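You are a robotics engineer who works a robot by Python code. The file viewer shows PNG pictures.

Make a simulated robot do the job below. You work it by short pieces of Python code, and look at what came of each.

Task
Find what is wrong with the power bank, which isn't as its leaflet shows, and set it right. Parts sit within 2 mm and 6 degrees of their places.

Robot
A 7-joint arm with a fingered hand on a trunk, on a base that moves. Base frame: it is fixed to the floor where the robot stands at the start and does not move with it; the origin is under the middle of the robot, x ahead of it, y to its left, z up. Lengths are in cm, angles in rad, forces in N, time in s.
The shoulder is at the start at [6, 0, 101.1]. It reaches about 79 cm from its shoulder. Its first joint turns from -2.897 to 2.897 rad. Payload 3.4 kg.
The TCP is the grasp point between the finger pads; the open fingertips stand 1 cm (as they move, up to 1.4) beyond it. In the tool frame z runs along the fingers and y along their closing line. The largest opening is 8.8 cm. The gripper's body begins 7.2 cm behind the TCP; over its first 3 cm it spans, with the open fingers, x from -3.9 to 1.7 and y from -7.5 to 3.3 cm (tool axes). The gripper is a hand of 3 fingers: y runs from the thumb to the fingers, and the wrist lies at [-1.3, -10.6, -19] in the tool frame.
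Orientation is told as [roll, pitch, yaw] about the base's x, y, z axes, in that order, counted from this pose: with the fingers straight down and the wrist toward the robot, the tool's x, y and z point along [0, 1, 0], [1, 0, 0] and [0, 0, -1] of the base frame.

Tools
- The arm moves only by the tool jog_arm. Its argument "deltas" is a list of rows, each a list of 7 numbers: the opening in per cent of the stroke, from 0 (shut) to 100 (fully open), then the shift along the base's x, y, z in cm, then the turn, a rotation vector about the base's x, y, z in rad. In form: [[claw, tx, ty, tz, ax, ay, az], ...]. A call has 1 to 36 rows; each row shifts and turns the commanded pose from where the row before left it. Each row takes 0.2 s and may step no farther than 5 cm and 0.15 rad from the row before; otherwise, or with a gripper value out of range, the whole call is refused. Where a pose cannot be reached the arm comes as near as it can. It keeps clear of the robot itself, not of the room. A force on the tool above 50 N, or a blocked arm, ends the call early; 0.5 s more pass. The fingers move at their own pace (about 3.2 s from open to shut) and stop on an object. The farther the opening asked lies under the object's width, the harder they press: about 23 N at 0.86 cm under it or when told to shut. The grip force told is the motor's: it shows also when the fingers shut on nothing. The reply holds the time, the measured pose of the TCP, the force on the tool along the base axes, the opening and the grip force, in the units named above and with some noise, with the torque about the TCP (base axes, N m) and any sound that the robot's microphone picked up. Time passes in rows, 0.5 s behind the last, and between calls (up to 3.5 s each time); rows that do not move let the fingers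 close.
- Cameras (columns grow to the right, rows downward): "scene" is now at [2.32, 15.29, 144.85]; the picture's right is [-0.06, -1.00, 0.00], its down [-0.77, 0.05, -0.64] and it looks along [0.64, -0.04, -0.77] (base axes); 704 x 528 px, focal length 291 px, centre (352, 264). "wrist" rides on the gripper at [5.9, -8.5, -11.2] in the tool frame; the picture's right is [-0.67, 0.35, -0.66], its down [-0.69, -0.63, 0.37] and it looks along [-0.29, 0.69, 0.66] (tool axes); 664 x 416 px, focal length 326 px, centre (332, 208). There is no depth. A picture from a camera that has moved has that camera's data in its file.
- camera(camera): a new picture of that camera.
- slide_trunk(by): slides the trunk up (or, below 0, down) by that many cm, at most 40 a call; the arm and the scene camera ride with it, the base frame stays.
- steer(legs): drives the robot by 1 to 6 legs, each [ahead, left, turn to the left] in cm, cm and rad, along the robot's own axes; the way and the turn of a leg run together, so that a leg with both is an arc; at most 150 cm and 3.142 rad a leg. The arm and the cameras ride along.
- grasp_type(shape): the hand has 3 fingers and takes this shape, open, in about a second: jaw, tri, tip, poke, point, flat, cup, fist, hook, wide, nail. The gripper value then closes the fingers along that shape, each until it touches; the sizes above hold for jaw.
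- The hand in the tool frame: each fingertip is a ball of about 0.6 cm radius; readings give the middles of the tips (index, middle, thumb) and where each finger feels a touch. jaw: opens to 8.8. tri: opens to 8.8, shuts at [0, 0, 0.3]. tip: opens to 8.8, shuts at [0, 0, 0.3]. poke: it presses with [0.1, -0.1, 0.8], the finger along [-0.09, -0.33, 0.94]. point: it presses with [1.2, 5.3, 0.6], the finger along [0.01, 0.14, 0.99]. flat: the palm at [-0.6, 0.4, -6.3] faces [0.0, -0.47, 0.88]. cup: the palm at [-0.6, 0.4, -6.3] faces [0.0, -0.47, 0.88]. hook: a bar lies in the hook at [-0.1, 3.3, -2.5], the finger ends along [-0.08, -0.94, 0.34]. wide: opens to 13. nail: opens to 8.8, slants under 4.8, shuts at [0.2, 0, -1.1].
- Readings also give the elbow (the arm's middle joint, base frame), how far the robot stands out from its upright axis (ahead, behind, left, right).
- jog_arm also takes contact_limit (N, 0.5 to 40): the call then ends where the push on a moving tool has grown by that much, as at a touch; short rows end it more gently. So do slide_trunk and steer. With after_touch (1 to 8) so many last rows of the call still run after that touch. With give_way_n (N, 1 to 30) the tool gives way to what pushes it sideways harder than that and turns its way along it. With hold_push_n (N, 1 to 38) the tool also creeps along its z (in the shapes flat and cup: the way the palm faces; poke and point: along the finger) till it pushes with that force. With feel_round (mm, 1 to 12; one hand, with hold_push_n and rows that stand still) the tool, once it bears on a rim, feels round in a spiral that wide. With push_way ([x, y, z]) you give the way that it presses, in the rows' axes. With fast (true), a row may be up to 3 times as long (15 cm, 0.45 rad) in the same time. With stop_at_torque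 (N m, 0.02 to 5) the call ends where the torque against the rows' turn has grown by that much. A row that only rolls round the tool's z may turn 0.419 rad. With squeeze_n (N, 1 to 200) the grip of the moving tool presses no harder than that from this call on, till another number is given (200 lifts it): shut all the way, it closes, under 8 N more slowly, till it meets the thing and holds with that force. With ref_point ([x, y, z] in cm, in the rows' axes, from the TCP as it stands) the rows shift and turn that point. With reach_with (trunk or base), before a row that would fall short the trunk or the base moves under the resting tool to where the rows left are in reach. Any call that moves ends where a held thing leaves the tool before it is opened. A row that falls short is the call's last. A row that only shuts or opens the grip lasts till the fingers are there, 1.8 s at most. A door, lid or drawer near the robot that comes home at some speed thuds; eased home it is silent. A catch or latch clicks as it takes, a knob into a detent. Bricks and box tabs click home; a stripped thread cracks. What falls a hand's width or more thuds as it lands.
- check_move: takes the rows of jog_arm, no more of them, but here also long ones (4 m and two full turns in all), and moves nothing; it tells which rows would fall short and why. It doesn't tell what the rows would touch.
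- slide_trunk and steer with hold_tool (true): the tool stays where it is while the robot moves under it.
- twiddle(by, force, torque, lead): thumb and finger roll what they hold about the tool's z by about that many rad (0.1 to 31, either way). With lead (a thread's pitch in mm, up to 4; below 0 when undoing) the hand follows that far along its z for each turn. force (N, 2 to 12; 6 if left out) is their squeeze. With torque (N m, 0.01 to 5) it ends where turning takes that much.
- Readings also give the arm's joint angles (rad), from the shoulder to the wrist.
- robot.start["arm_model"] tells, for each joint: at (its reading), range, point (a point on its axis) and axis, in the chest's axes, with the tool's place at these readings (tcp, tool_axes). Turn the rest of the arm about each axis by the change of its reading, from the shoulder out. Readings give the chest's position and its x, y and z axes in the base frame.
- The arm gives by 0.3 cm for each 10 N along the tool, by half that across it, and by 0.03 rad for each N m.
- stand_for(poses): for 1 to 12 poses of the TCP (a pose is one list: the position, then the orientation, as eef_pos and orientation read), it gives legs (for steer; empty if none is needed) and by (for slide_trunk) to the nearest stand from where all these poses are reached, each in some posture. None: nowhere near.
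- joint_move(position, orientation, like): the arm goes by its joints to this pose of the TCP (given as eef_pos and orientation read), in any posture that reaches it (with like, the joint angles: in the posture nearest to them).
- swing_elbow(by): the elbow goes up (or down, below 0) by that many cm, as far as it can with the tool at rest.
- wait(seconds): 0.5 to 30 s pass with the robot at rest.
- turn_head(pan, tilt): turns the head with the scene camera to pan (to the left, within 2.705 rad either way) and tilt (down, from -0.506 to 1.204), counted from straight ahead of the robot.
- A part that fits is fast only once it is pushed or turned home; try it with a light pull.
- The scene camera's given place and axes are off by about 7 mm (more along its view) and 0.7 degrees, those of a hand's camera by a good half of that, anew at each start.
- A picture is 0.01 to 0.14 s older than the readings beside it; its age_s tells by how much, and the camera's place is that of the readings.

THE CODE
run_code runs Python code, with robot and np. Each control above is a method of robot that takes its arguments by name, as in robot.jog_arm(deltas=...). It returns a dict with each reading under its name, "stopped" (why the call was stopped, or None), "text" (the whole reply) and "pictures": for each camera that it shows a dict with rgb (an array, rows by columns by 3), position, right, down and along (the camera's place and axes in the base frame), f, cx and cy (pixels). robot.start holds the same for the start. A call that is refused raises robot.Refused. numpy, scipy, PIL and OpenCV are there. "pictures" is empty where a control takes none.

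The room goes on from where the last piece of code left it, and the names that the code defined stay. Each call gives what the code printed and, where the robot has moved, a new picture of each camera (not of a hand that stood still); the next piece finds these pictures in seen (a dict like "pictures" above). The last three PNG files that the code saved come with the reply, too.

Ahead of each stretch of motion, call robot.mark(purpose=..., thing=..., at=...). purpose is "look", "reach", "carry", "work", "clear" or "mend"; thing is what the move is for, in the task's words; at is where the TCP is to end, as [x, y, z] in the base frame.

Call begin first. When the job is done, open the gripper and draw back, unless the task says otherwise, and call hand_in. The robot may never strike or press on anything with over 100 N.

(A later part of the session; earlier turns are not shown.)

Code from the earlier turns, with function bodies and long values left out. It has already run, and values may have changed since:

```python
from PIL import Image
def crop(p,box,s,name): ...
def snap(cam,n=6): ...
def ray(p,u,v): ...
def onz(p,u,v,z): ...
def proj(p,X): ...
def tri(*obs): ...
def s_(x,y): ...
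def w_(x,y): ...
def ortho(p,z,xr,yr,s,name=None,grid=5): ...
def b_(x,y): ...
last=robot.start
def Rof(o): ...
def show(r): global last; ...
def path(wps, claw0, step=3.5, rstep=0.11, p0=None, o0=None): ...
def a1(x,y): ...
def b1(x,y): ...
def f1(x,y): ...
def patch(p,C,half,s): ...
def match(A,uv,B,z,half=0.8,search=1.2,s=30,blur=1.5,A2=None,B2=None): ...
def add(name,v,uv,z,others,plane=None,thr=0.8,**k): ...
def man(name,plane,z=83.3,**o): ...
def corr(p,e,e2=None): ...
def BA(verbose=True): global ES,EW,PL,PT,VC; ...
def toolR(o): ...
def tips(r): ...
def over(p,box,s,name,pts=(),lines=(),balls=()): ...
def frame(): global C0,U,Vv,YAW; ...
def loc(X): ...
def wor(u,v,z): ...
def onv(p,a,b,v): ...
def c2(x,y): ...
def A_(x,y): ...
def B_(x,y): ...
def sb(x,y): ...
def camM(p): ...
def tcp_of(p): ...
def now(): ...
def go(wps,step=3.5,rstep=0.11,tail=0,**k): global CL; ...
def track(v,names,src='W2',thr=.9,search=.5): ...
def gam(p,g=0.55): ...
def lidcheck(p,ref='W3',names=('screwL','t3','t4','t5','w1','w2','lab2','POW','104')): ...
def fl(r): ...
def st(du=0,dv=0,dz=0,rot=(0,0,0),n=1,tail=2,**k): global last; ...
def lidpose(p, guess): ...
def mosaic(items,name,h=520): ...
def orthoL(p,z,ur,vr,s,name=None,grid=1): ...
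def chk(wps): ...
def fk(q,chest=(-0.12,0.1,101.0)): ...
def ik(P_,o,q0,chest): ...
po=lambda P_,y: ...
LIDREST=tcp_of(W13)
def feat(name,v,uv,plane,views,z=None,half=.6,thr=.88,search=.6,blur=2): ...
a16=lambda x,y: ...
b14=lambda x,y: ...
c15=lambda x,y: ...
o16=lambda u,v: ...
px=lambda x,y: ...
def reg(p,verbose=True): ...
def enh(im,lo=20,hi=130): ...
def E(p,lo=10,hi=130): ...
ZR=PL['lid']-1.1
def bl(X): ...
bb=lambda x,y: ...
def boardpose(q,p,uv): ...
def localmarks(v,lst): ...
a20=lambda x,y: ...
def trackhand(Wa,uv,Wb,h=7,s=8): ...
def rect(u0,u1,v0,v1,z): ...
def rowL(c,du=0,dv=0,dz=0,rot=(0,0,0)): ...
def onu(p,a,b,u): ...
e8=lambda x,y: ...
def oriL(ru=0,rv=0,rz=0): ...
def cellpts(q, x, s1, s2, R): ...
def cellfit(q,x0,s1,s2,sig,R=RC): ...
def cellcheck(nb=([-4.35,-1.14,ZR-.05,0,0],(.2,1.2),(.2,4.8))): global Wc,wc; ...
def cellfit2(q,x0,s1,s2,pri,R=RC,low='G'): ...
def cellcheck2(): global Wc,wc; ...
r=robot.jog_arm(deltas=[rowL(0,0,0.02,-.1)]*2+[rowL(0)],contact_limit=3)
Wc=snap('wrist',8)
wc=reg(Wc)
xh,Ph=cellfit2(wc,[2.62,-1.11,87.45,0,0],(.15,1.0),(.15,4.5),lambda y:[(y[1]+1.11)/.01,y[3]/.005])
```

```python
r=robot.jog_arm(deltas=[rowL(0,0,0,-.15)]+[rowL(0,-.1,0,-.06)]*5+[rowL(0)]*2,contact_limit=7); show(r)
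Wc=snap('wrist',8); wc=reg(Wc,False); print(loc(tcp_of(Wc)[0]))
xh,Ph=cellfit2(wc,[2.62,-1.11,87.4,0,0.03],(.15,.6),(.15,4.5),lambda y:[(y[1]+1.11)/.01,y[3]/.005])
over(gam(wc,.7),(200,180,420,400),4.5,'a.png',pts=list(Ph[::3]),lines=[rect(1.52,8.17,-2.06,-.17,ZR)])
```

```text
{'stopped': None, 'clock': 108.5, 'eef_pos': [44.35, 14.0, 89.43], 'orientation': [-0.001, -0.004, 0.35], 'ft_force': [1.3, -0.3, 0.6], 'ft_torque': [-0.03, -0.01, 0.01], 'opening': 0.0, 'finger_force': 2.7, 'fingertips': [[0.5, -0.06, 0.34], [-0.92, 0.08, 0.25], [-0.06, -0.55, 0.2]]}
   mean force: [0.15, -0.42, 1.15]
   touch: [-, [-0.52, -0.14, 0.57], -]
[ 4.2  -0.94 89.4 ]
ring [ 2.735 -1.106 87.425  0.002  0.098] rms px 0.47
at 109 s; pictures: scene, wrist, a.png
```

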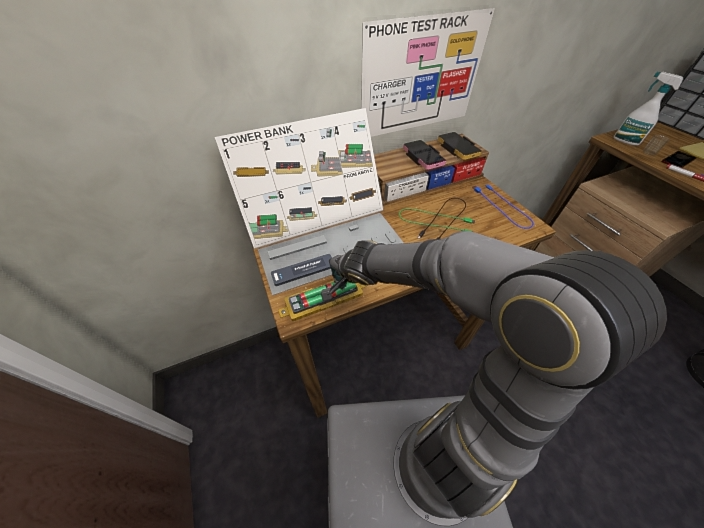

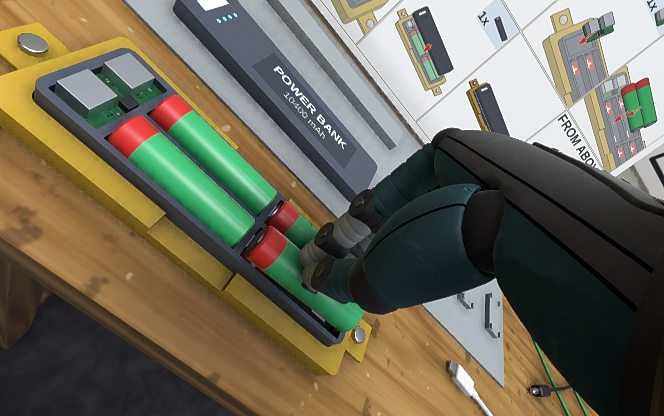

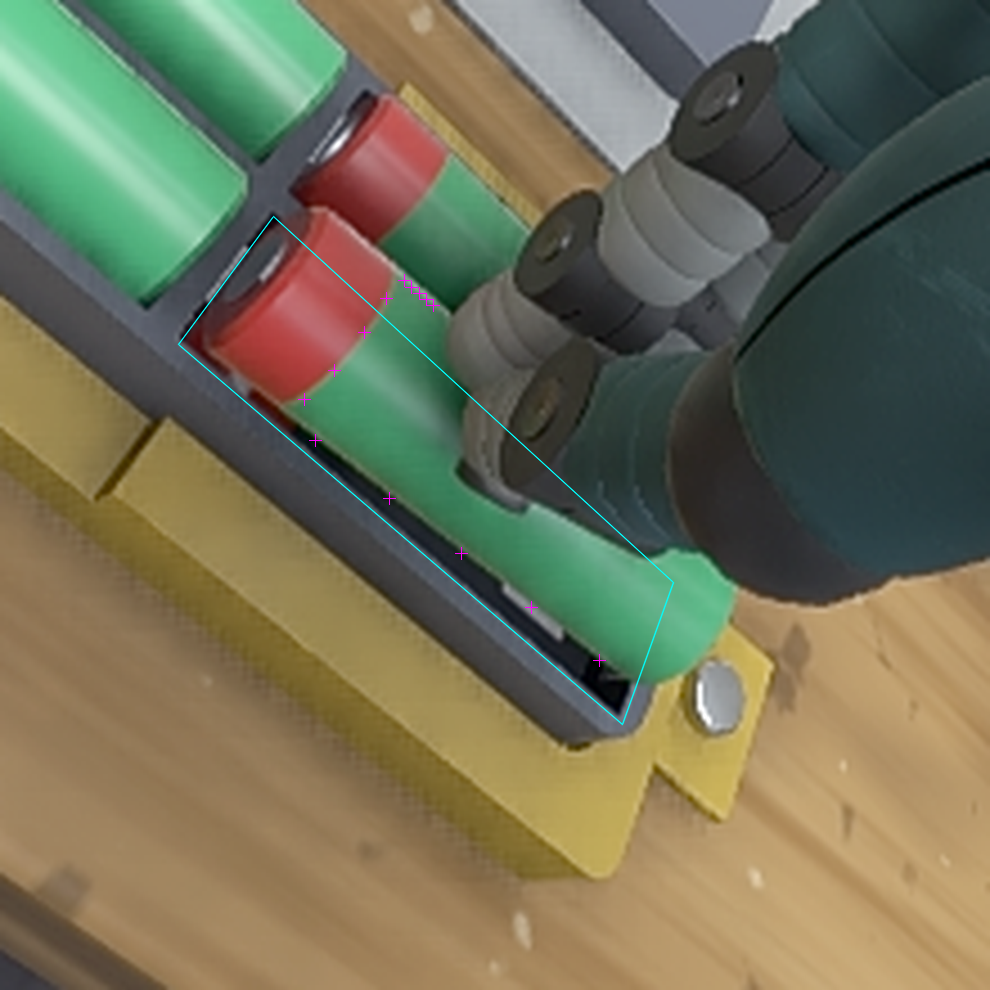

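```python
r=robot.jog_arm(deltas=[rowL(0,-.1,0,-.05)]*4+[rowL(0)]*2,contact_limit=8); show(r); print(fl(r))
Wc=snap('wrist',8); wc=reg(Wc,False); print(loc(tcp_of(Wc)[0]))
xh,Ph=cellfit2(wc,[2.62,-1.11,87.4,0,0.03],(.1,.3),(.15,4.5),lambda y:[(y[1]+1.11)/.01,y[3]/.005])
over(gam(wc,.7),(200,180,420,400),4.5,'a.png',pts=list(Ph[::3]),lines=[rect(1.52,8.17,-2.06,-.17,ZR)])
```

```text
{'stopped': None, 'clock': 110.0, 'eef_pos': [44.33, 14.29, 89.15], 'orientation': [-0.001, -0.004, 0.35], 'ft_force': [0.2, -1.7, 3.3], 'ft_torque': [-0.03, 0.0, 0.02], 'opening': 0.0, 'finger_force': 6.8, 'fingertips': [[0.63, 0.0, 0.27], [-0.86, -0.06, 0.2], [-0.17, -0.48, 0.19]]}
   mean force: [-0.05, -1.76, 3.6]
   touch: [-, [-0.6, -0.21, 0.57], -]
(array([ 1.6, -0.6,  3.6]), array([-0.01, -0.03,  0.02]))
[ 3.91 -0.91 89.24]
ring [ 2.701 -1.108 87.374  0.002  0.078] rms px 0.34
at 110 s; pictures: scene, wrist, a.png
```

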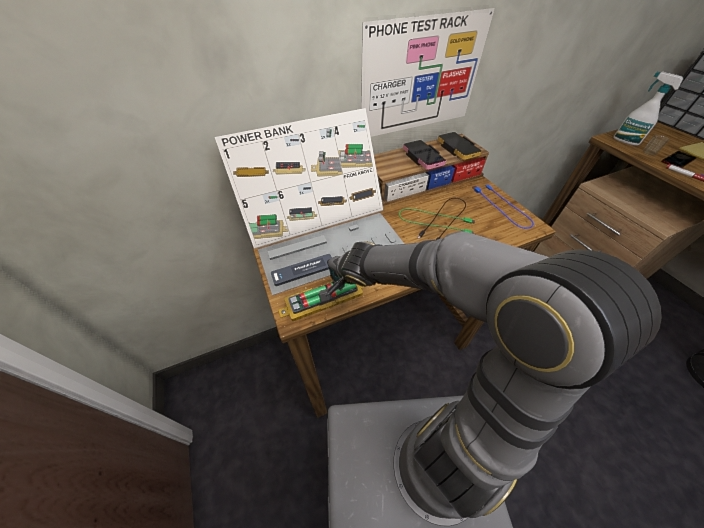

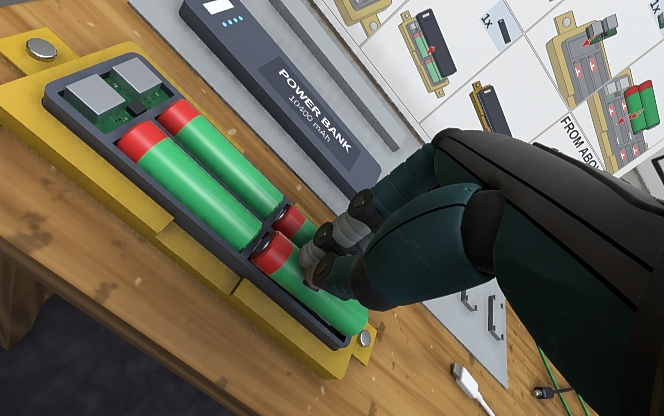

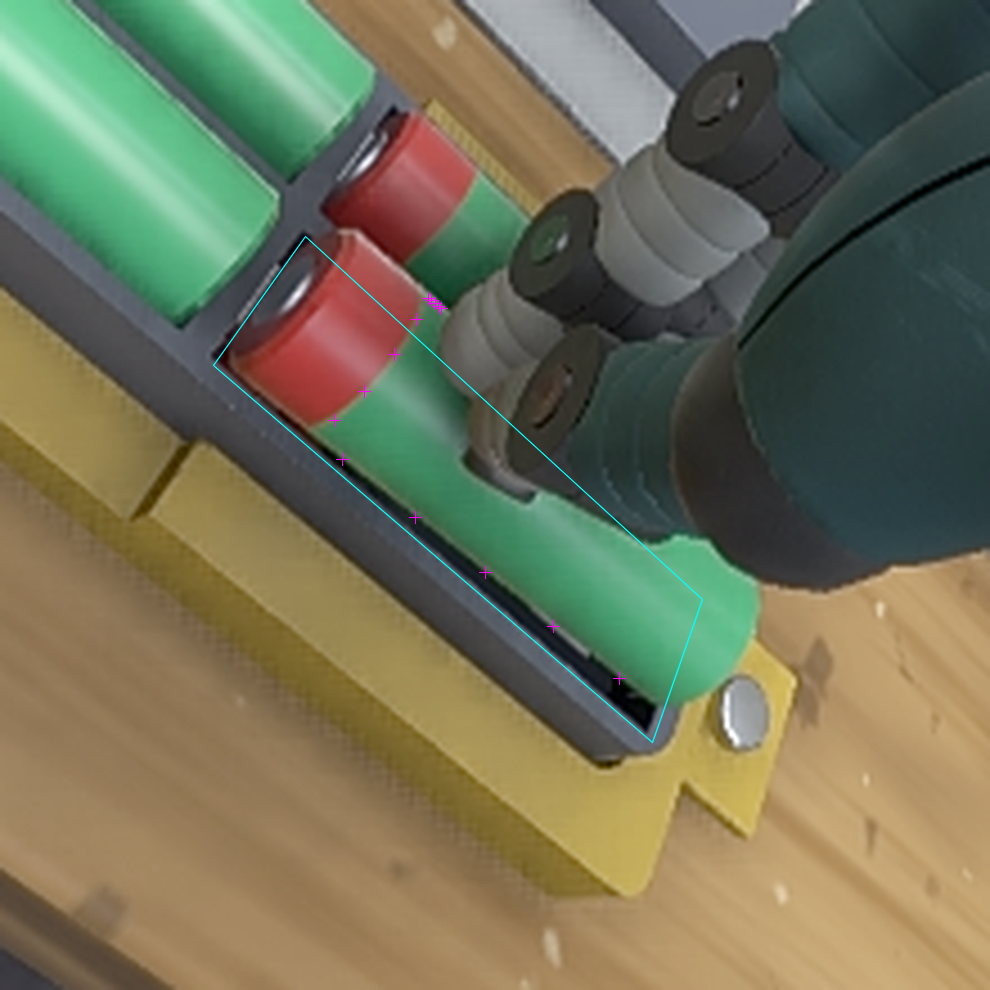

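```python
r=robot.jog_arm(deltas=[rowL(0,-.08,0,-.07)]*2+[rowL(0,0,0,-.1)]*2+[rowL(0)]*2,contact_limit=9); show(r); print(fl(r))
Wc=snap('wrist',8); wc=reg(Wc,False); print(loc(tcp_of(Wc)[0]))
xh,Ph=cellfit2(wc,[2.62,-1.11,87.2,0,0.03],(.1,.2),(.15,4.5),lambda y:[(y[1]+1.11)/.01,y[3]/.005])
over(gam(wc,.7),(200,180,420,400),4.5,'a.png',pts=list(Ph[::3]),lines=[rect(1.52,8.17,-2.06,-.17,ZR)])
```

```text
{'stopped': None, 'clock': 111.3, 'eef_pos': [44.28, 14.57, 89.1], 'orientation': [-0.005, -0.005, 0.35], 'ft_force': [0.8, -1.6, 7.9], 'ft_torque': [-0.05, -0.02, 0.01], 'opening': 0.0, 'finger_force': 5.1, 'fingertips': [[0.47, -0.11, 0.22], [-0.86, -0.06, 0.2], [-0.17, -0.48, 0.19]]}
   mean force: [0.35, -1.62, 9.06]
   touch: [-, [-0.53, -0.32, 0.67], -]
(array([ 1.6, -0.2,  9.1]), array([ 0.  , -0.05,  0.01]))
[ 3.61 -0.9  89.09]
ring [ 2.678 -1.109 87.233  0.002  0.103] rms px 0.32
at 111 s; pictures: scene, wrist, a.png
```

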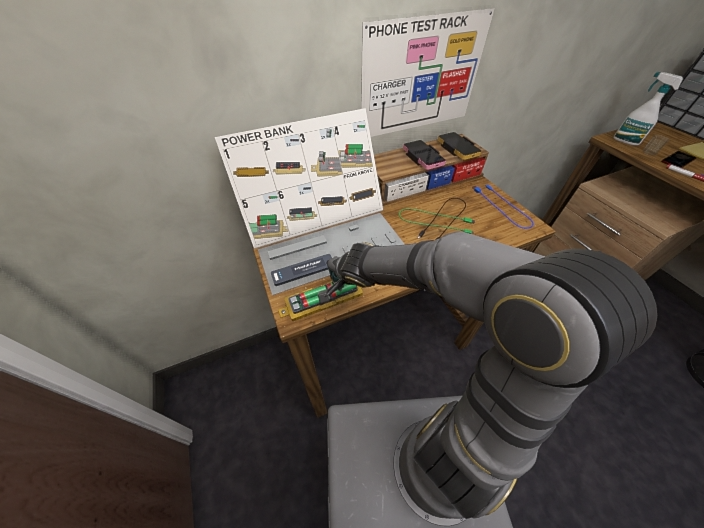

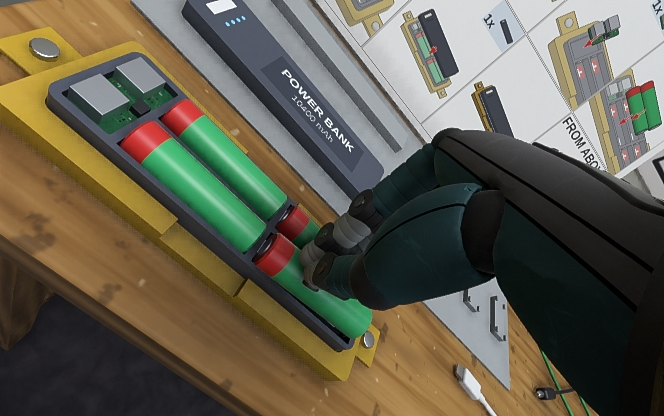

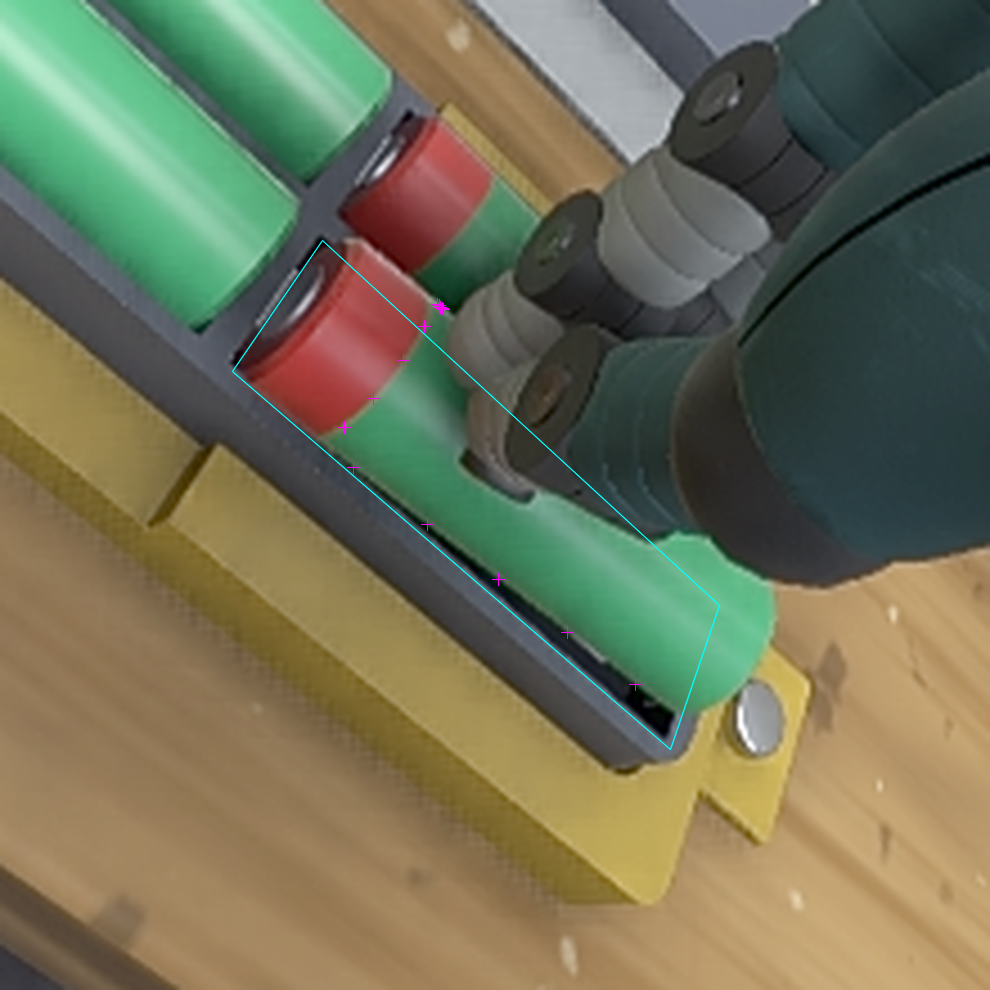

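```python
def cc():
    global Wc,wc
    Wc=snap('wrist',8); wc=reg(Wc,False); print(loc(tcp_of(Wc)[0]))
    xh,Ph=cellfit2(wc,[2.62,-1.11,87.15,0,0.03],(.05,.06),(.15,4.5),lambda y:[(y[1]+1.11)/.01,y[3]/.005])
    over(gam(wc,.7),(200,180,420,400),4.5,'a.png',pts=list(Ph[::3]),lines=[rect(1.52,8.17,-2.06,-.17,ZR)])
st(du=-.45,dz=0.0,n=4,contact_limit=8); cc()
```

```text
None [ 3.29 -1.07 88.91] [-0.005, -0.003, 0.35] F,T [ 3.1 -0.7  7.4] [-0.02 -0.06  0.01] op 0.0 7.0 tips [[0.53, 0.16, 0.35], [-0.86, -0.06, 0.2], [-0.1, -0.48, 0.17]] touch [None, [-0.56, -0.25, 0.58], None] []
[ 3.33 -0.85 89.02]
ring [ 2.561 -1.113 87.287 -0.     0.062] rms px 0.35
at 113 s; pictures: scene, wrist, a.png
```

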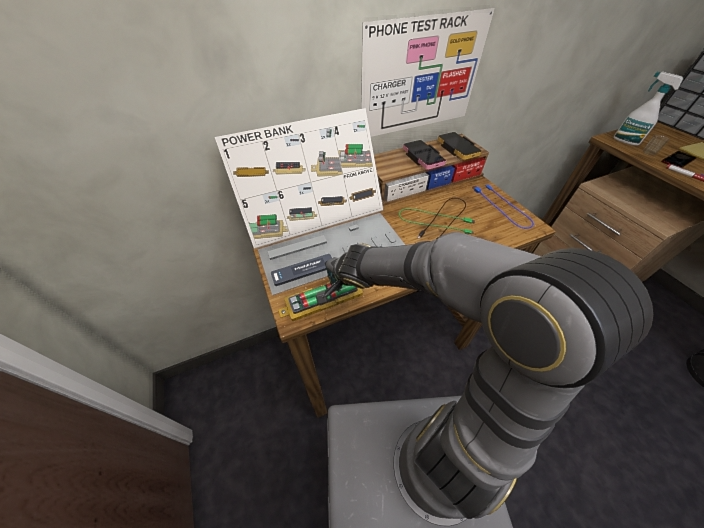

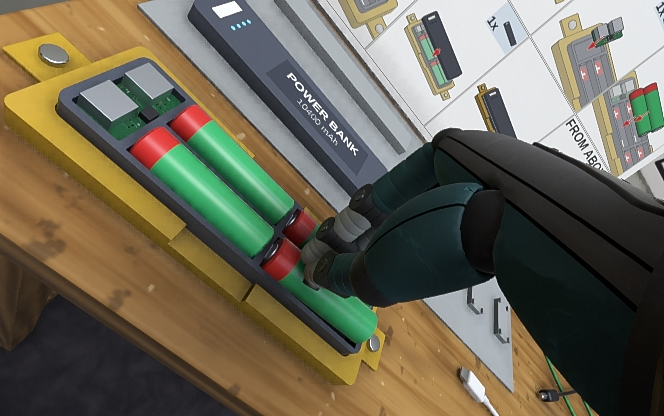

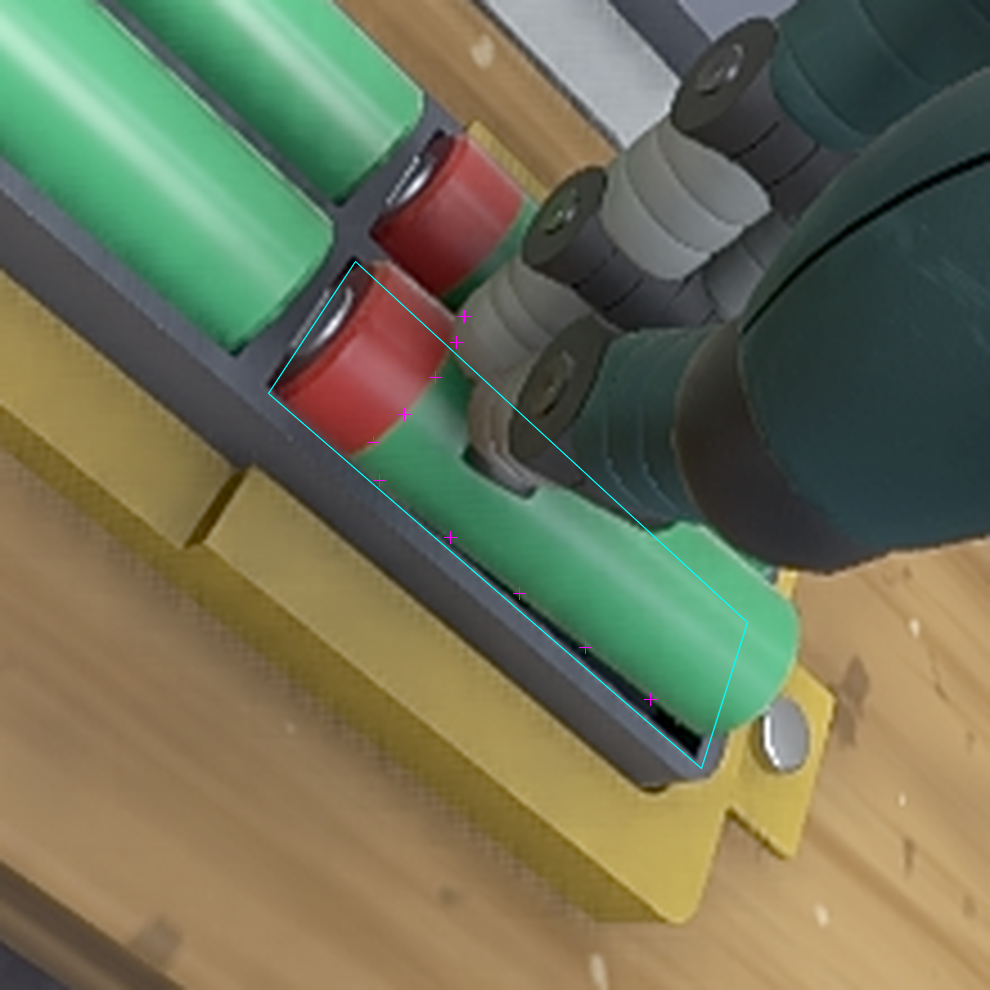

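```python
robot.jog_arm(deltas=[rowL(0,.25,0,.6),rowL(0,.6,0,.3),rowL(0,.6,0,0)])
cc()
st(dz=-1.0,n=6,contact_limit=14); cc()
```

```text
[ 4.71 -0.97 89.62]
ring [ 2.625 -1.107 87.138  0.002  0.102] rms px 0.29
None [ 4.59 -0.84 88.87] [-0.001, -0.007, 0.353] F,T [0.3 0.3 5.4] [-0.04 -0.06  0.01] op 0.0 5.6 tips [[0.47, -0.03, 0.34], [-0.9, 0.01, 0.21], [-0.11, -0.44, 0.26]] touch [None, [-0.59, -0.23, 0.57], None] []
[ 4.75 -0.74 88.76]
ring [ 2.533 -1.11  87.028  0.    -0.072] rms px 0.6
at 118 s; pictures: scene, wrist, a.png
```

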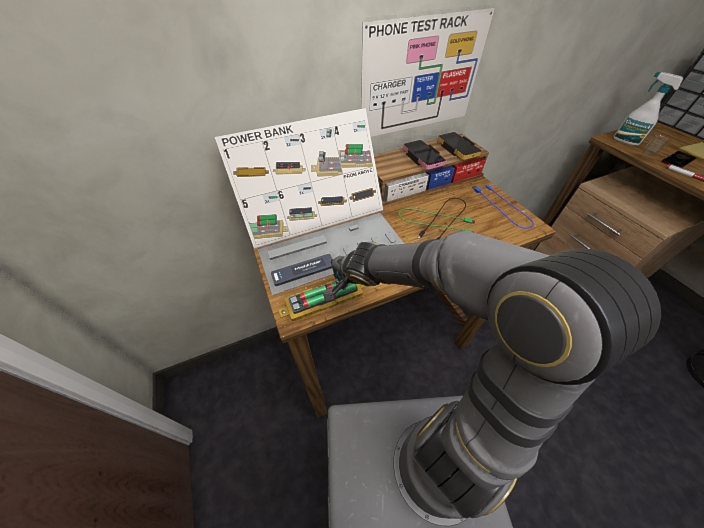

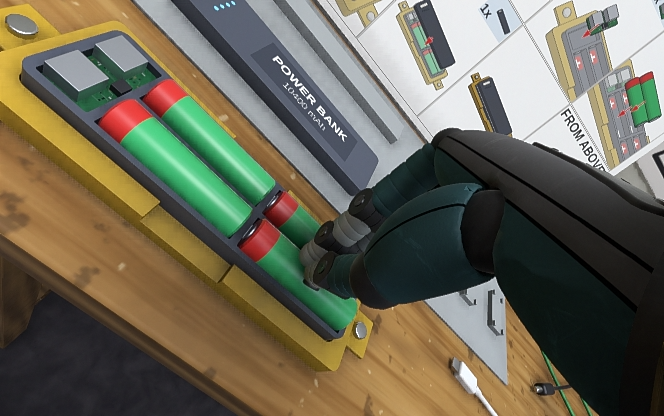

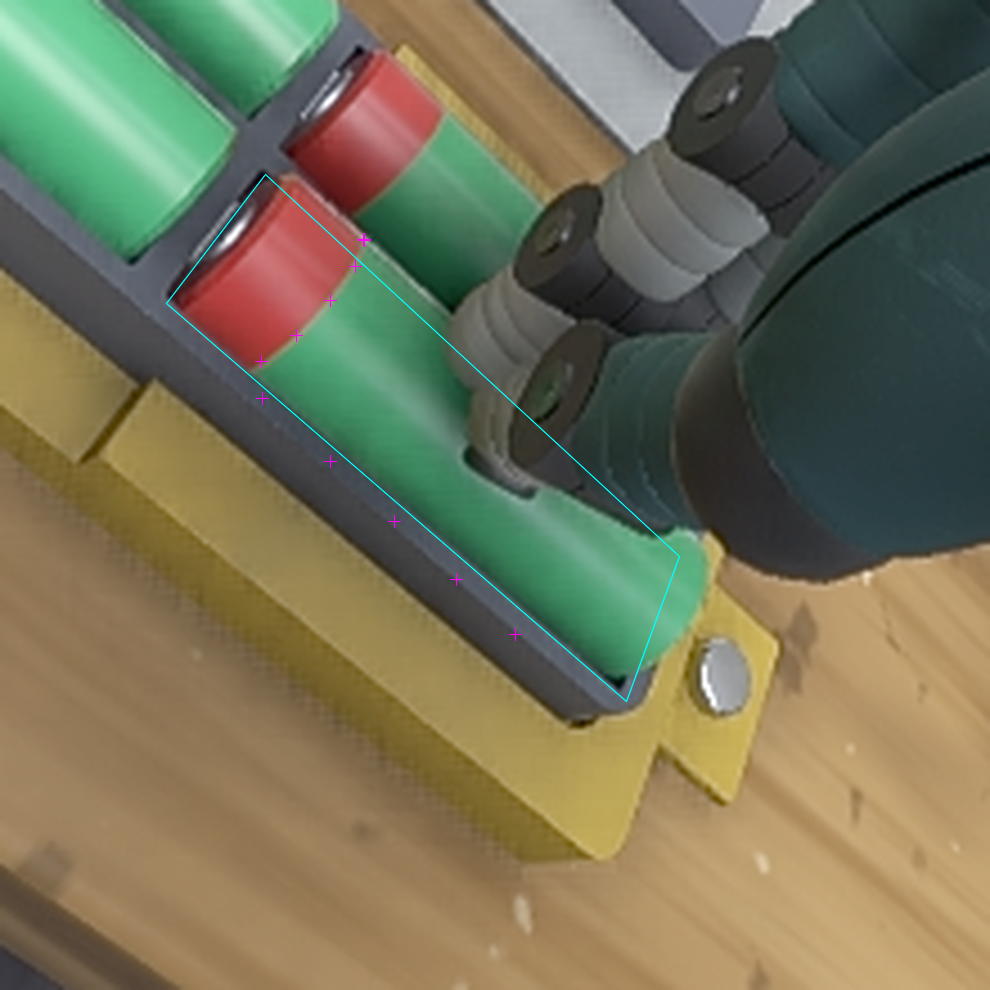

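```python
st(dv=-.08,dz=-.65,n=4,contact_limit=18)
Wc=snap('wrist',8); wc=reg(Wc,False); orthoL(gam(wc,.6),ZR,(-9,10),(-3.5,3.5),80,'b.png',grid=1)
```

```text
None [ 4.57 -0.91 88.42] [-0.003, -0.005, 0.35] F,T [ 3.4 -1.  18. ] [-0.09 -0.03  0.01] op 0.0 5.0 tips [[0.54, 0.08, 0.27], [-0.96, -0.21, 0.09], [-0.22, -0.44, 0.23]] touch [None, [-0.55, -0.28, 0.57], [-0.07, -0.47, 0.61]] ['heard: snap']
at 119 s; pictures: scene, wrist, b.png
```

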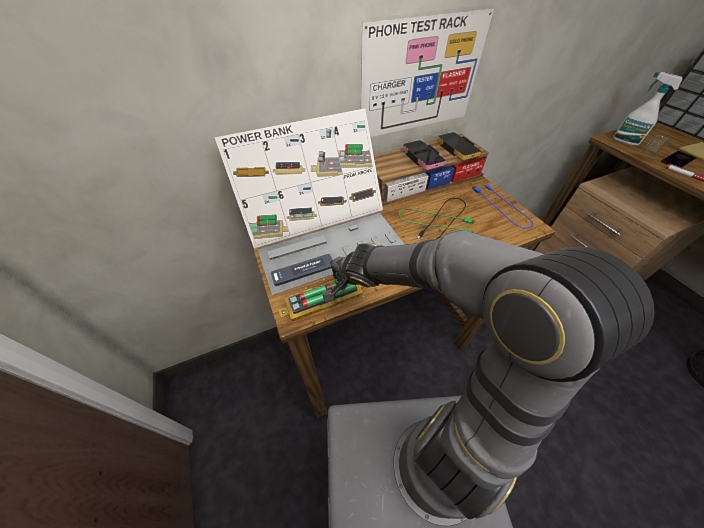

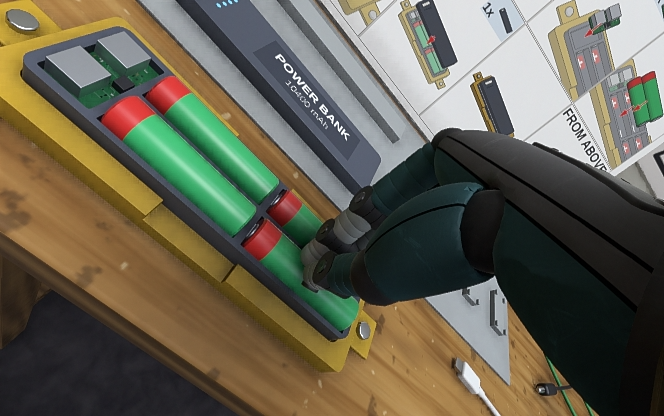

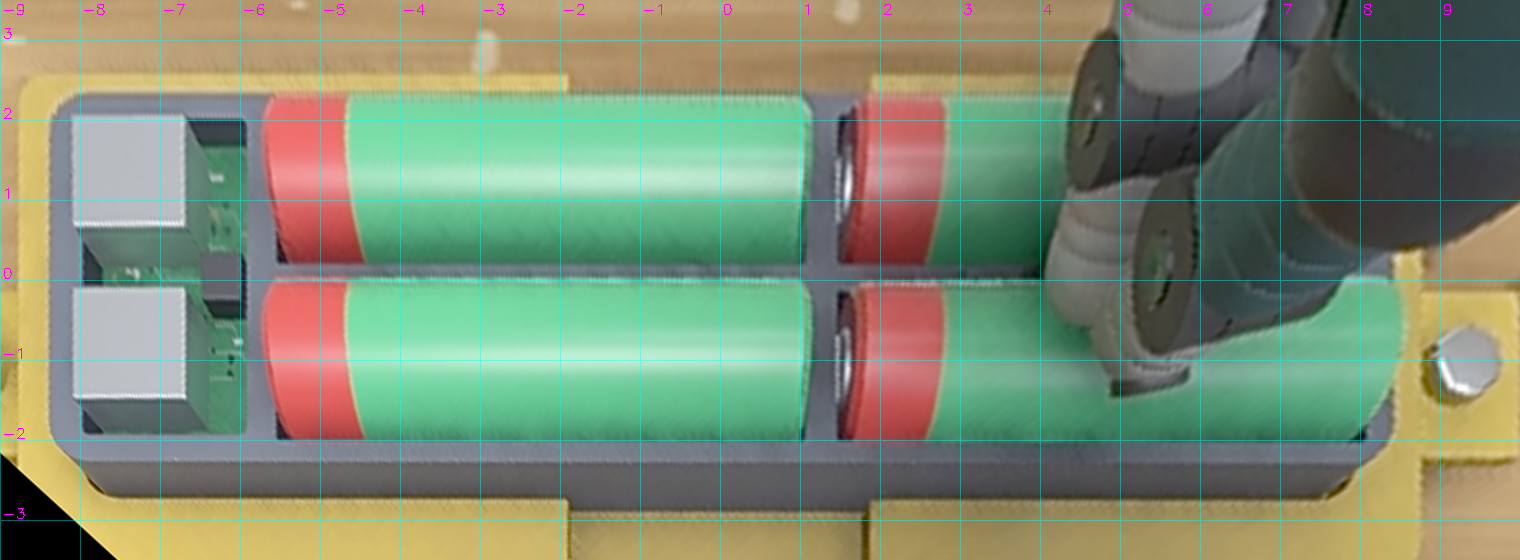

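```python
WALL=Wc
robot.mark(purpose='reach',thing='power bank lid',at=wor(-1.97,10.35,86.42).tolist())
p0=wor(4.5,-.9,87.95); o0=oriL(0); ol=oriL(0,0,-.021)
wps=[(wor(4.4,-.7,90.2),oriL(0),5,1.2),(wor(2,3.5,91.3),ol,45,2),(wor(-1.5,9.5,90.6),ol,68,2),(wor(-1.97,10.35,88.6),ol,68,1.0)]
CL=68; show(robot.jog_arm(deltas=path(wps,0,p0=p0,o0=o0)+[rowL(CL)]*2))
W40=snap('wrist',8); S40=snap('scene'); LP2=lidpose(W40,LIDREST[0]-wor(0,0,88.05))
crop(gam(S40,.7),(270,250,380,330),10,'a.png')
```

```text
{'stopped': None, 'clock': 122.1, 'eef_pos': [52.78, 23.41, 88.58], 'orientation': [-0.003, 0.0, 0.329], 'ft_force': [0.0, -0.1, 0.1], 'ft_torque': [0.0, -0.02, 0.01], 'opening': 6.07, 'finger_force': 0.0, 'fingertips': [[0.47, 3.65, 0.25], [-0.94, 3.66, 0.31], [-0.02, -3.56, 0.29]]}
   mean force: [-0.08, -0.19, -0.03]
lid [-2.07 10.33 -1.69] [-0.003  0.    -0.015] n 8 rms 0.13 | tcp [-1.81 10.18 88.59] [-0.     0.001  0.33 ] | lid top - tcp [-0.26  0.15 -2.21]
at 122 s; pictures: scene, wrist, a.png
```

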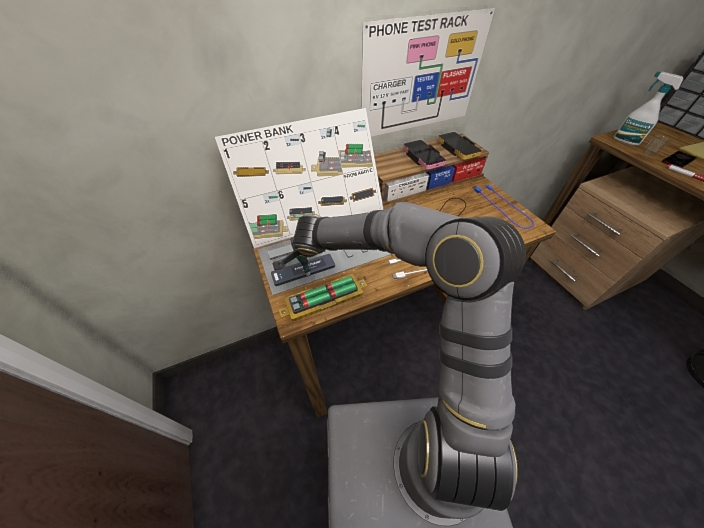

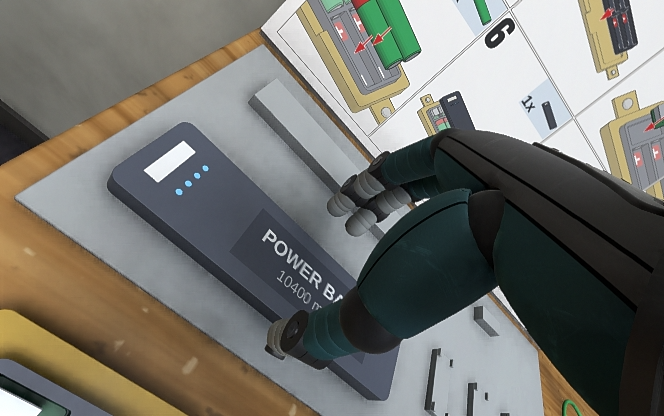

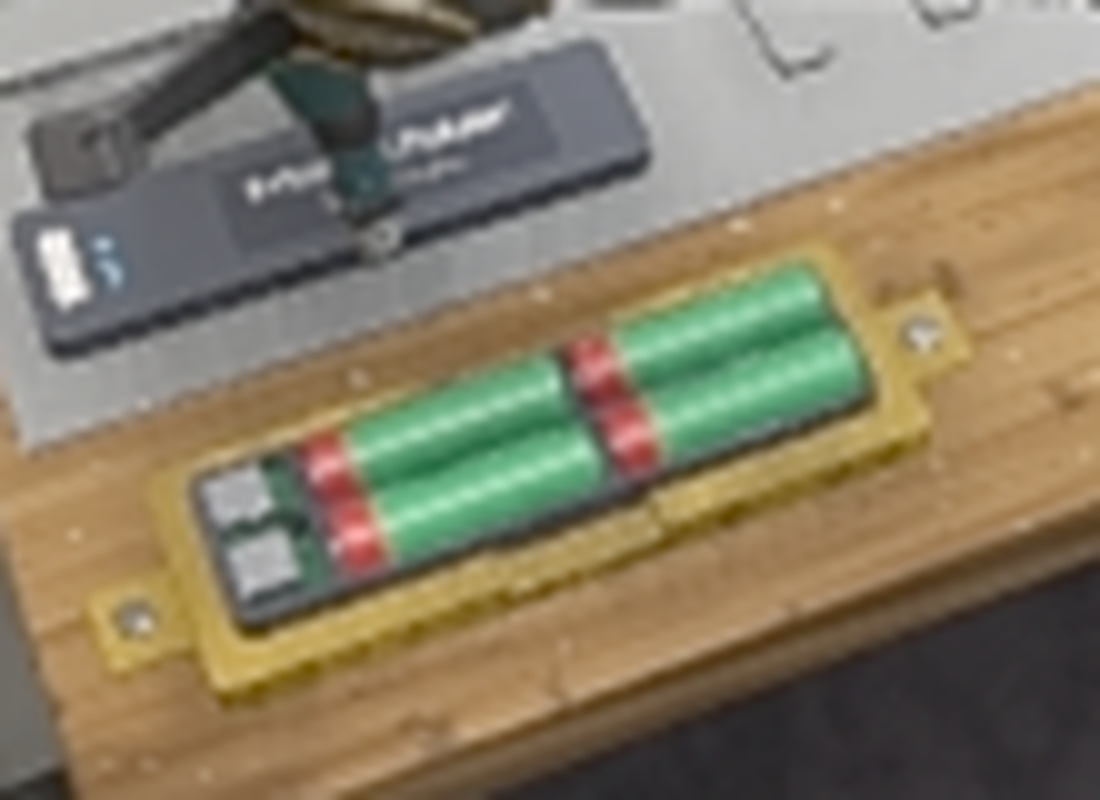

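```python
st(du=-.25,dv=.15,dz=-2.15,n=4,tail=0,contact_limit=4)
CL=30; st(tail=3,squeeze_n=10)
W41=snap('wrist'); x=lidpose(W41,LIDREST[0]-wor(0,0,88.05))
tch=last.get('touch')
if tch and all(t is not None for t in tch) and last['opening']>3.6:
    robot.mark(purpose='carry',thing='power bank lid',at=wor(0,0,88.1).tolist())
    go([(wor(-2,10.2,88.6),ol,CL,1.1),(wor(-1.4,7.5,90.5),ol,CL,2),(wor(-.2,1.2,90.6),oriL(0),CL,2.3),(wor(0,0,89.6),oriL(0),CL,.8)],tail=2)
    W42=snap('wrist',8); x=lidpose(W42,np.array([0,0,1.5]))
    w42=reg(W42); crop(gam(W42),(50,80,450,416),3,'a.png')
```

```text
None [-2.1  10.24 86.49] [-0.004, 0.0, 0.331] F,T [ 0.5 -0.1  0. ] [-0.01 -0.01  0.03] op 6.04 0.0 tips [[0.47, 3.65, 0.25], [-0.94, 3.66, 0.31], [-0.02, -3.56, 0.29]] touch None []
None [-2.08 10.25 86.48] [-0.002, 0.001, 0.331] F,T [-0.1  0.   0.1] [ 0.01 -0.01 -0.01] op 3.94 10.5 tips [[0.49, 2.58, 0.38], [-0.94, 2.54, 0.45], [0.01, -2.77, 0.25]] touch [[0.5, 2.17, 0.46], [-0.89, 2.2, 0.45], [0.03, -2.37, 0.25]] []
lid [-2.09 10.24 -1.47] [-0.005 -0.003 -0.027] n 9 rms 0.14 | tcp [-2.13 10.37 86.63] [-0.003  0.     0.331] | lid top - tcp [ 0.04 -0.13 -0.03]
{'stopped': None, 'clock': 127.3, 'eef_pos': [43.82, 18.25, 89.55], 'orientation': [0.004, 0.002, 0.344], 'ft_force': [-0.5, -0.9, -0.3], 'ft_torque': [0.03, 0.0, 0.0], 'opening': 3.91, 'finger_force': 9.2, 'fingertips': [[0.49, 2.58, 0.38], [-0.94, 2.54, 0.45], [0.01, -2.77, 0.25]]}
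   mean force: [0.02, 0.03, -0.48]
   touch: [[0.5, 2.23, 0.4], [-0.85, 2.04, 0.39], [0.12, -2.42, 0.36]]
lid [ 0.05 -0.21  1.41] [-0.007  0.004 -0.008] n 9 rms 0.09 | tcp [ 0.   -0.08 89.52] [0.003 0.002 0.348] | lid top - tcp [ 0.05 -0.13 -0.04]
reg ['screwL', 'matNL', 't2', 't3', 't4', 't5', 'sp1', 'u4', 'v0'] res [0.2 0.2 0.2 0.1 0.1 0.1 0.1 0.2 0.6] shift [-0.026  0.023 -0.001 -0.001  0.001  0.001]
at 127 s; pictures: scene, wrist, a.png
```

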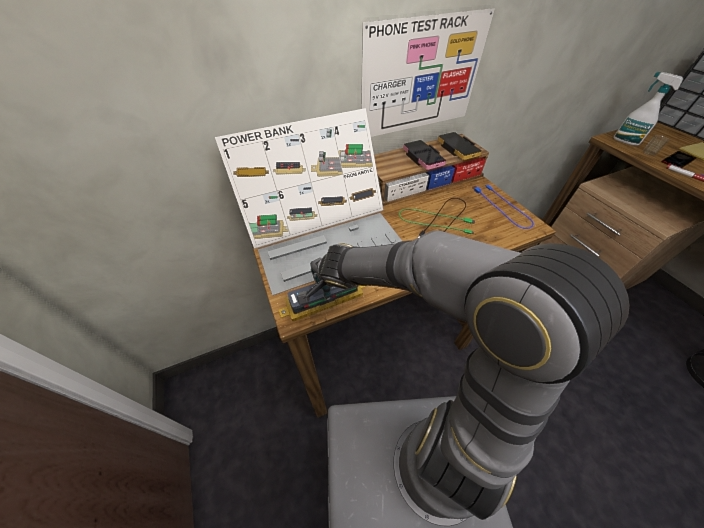

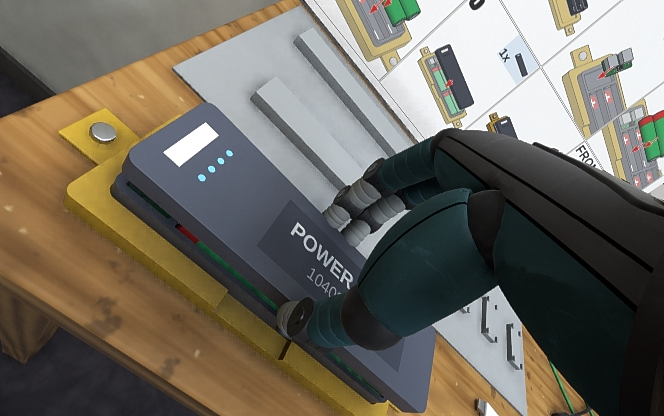

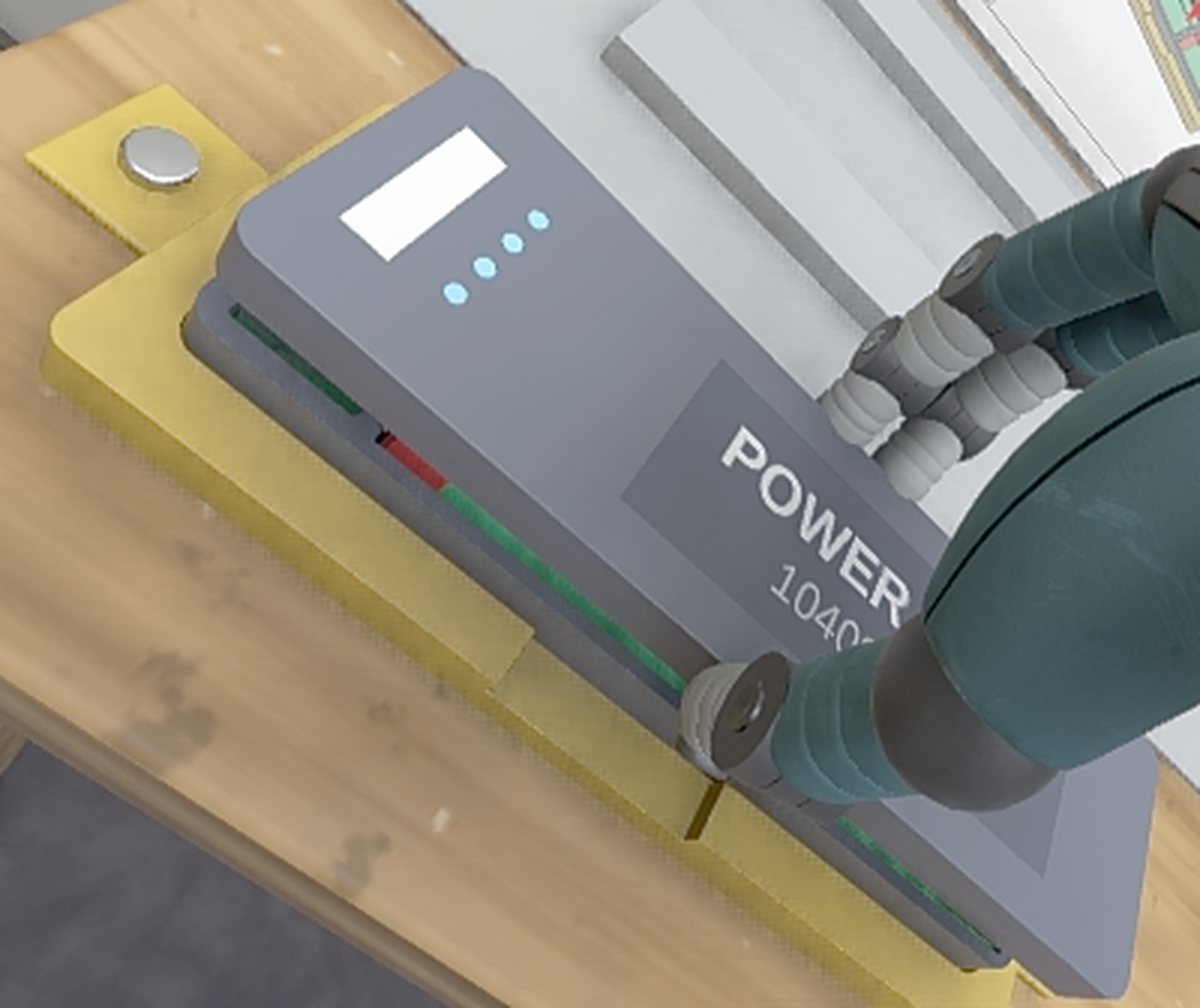

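```python
st(du=-.05,dv=.2,dz=-.8,rot=(.005,-.003,.008),n=4,contact_limit=4)
W43=snap('wrist',8); x=lidpose(W43,np.array([0,0,.6])); w43=reg(W43)
Image.fromarray(np.vstack([orthoL(gam(w43,.55),z,(-9.5,9.5),(-3.5,3),75,grid=.5) for z in (ZR,PL['lid']+x[2])])).save('a.png')
```

```text
None [ 0.03 -0.02 88.63] [-0.001, -0.006, 0.355] F,T [-0.  -0.3 -0.3] [ 0.02 -0.01  0.01] op 3.91 9.9 tips [[0.49, 2.58, 0.38], [-0.94, 2.54, 0.45], [0.01, -2.77, 0.25]] touch [[0.47, 2.21, 0.44], [-0.91, 2.17, 0.44], [0.06, -2.44, 0.38]] []
lid [ 0.07 -0.    0.57] [ 0.001  0.001 -0.   ] n 9 rms 0.08 | tcp [ 0.02  0.13 88.68] [ 0.    -0.007  0.356] | lid top - tcp [ 0.05 -0.13 -0.04]
reg ['screwL', 'matNL', 't2', 't3', 't4', 't5', 'tm', 'sp1', 'u4', 'v0', 'W31_3'] res [0.  0.2 0.2 0.6 0.2 0.  0.2 0.1 0.1 0.3 0.5] shift [-0.065 -0.008  0.004 -0.001  0.    -0.001]
at 129 s; pictures: scene, wrist, a.png
```

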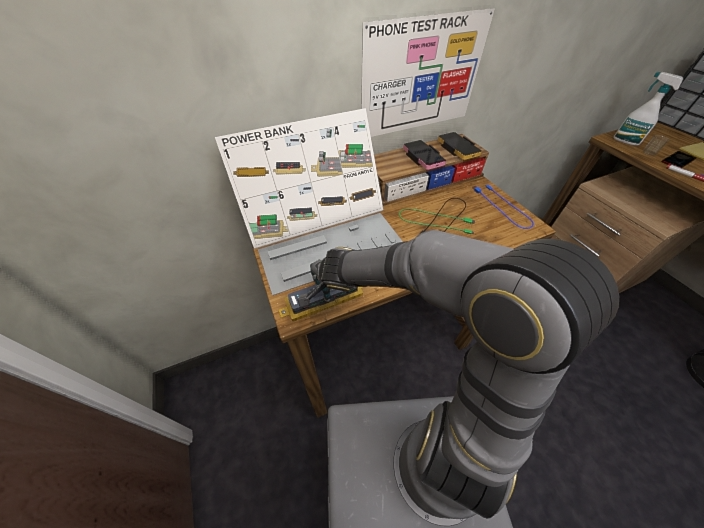

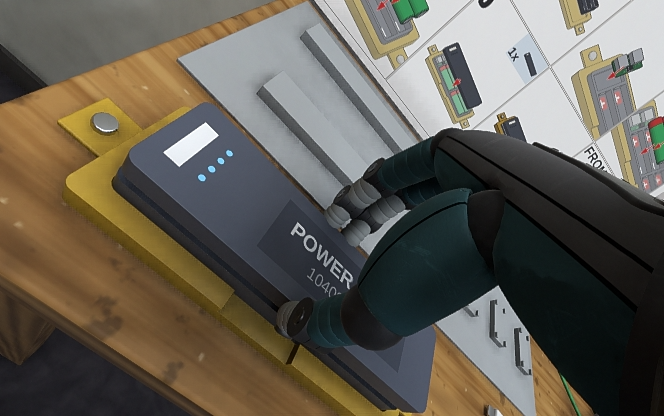

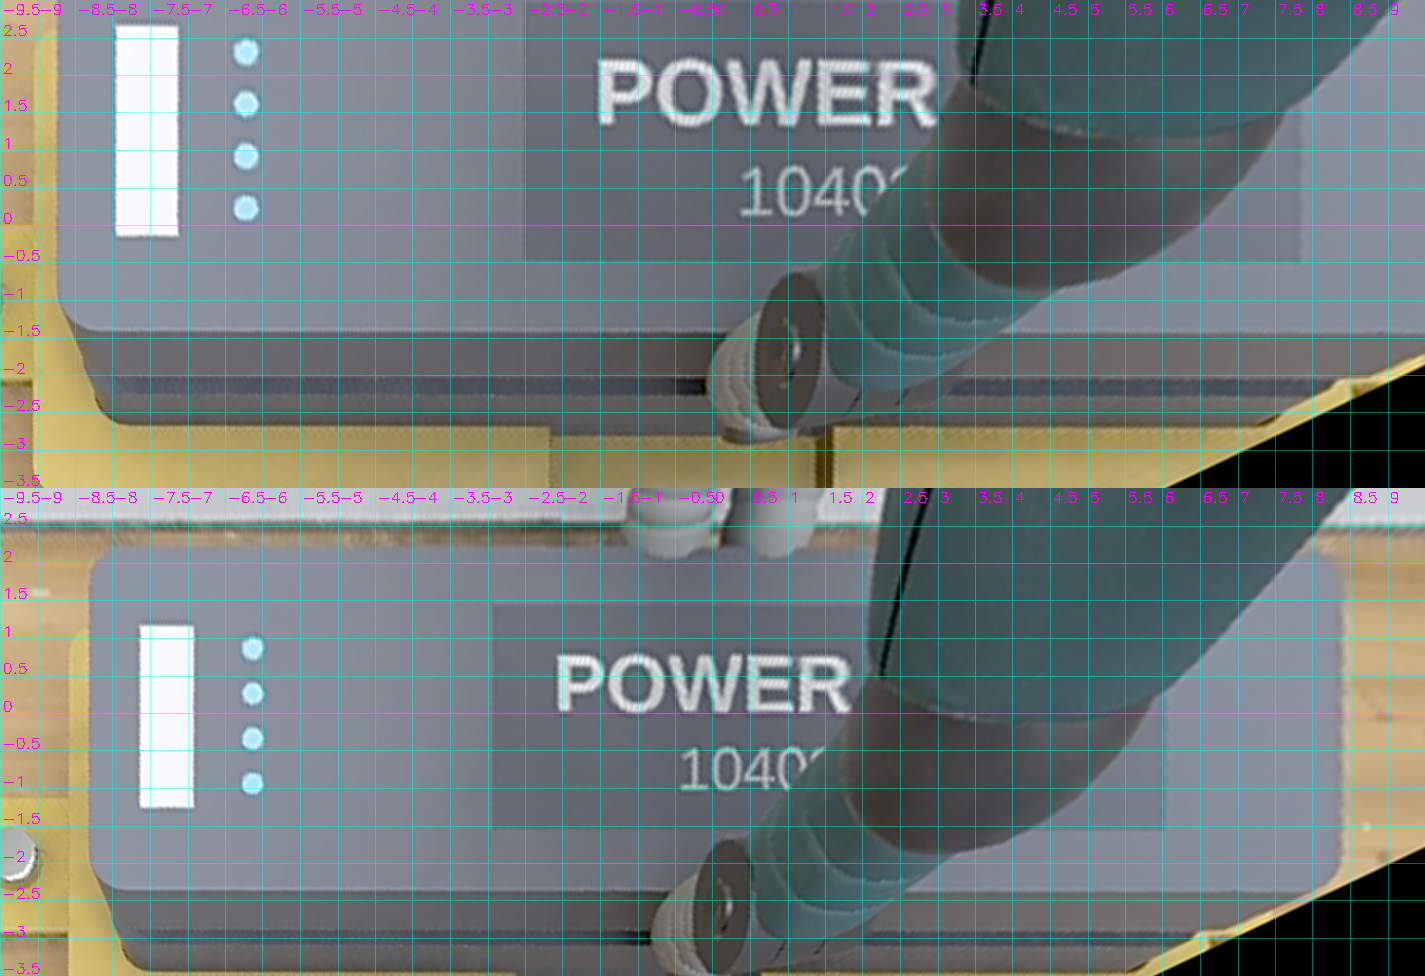

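```python
robot.mark(purpose='work',thing='power bank lid',at=wor(0,0.1,88.05).tolist())
r=robot.jog_arm(deltas=[rowL(CL,-.04,.05,-.15)]+[rowL(CL,0,0,-.15)]*6+[rowL(CL)]*2,contact_limit=16,squeeze_n=18); show(r); print(fl(r))
W44=snap('wrist',8); x=lidpose(W44,np.array([0,0,.1])); w44=reg(W44,False)
crop(gam(W44),(50,80,450,416),3,'a.png')
```

```text
{'stopped': None, 'clock': 130.7, 'eef_pos': [44.09, 18.44, 88.02], 'orientation': [-0.004, -0.011, 0.352], 'ft_force': [0.6, -2.2, 15.6], 'ft_torque': [-0.02, 0.02, -0.05], 'opening': 3.79, 'finger_force': 18.4, 'fingertips': [[0.63, 2.36, 0.37], [-0.89, 2.37, 0.24], [-0.08, -2.88, 0.23]]}
   mean force: [0.2, -1.94, 14.41]
   touch: [[0.56, 2.05, 0.3], [-0.87, 2.14, 0.31], [-0.06, -2.46, 0.17]]
(array([ 1.9, -0.5, 14.4]), array([-0.03, -0.01, -0.05]))
lid [-0.06 -0.02  0.27] [0.006 0.015 0.019] n 9 rms 0.12 | tcp [-0.16  0.2  88.16] [-0.003 -0.009  0.353] | lid top - tcp [ 0.1  -0.22  0.18]
at 131 s; pictures: scene, wrist, a.png
```

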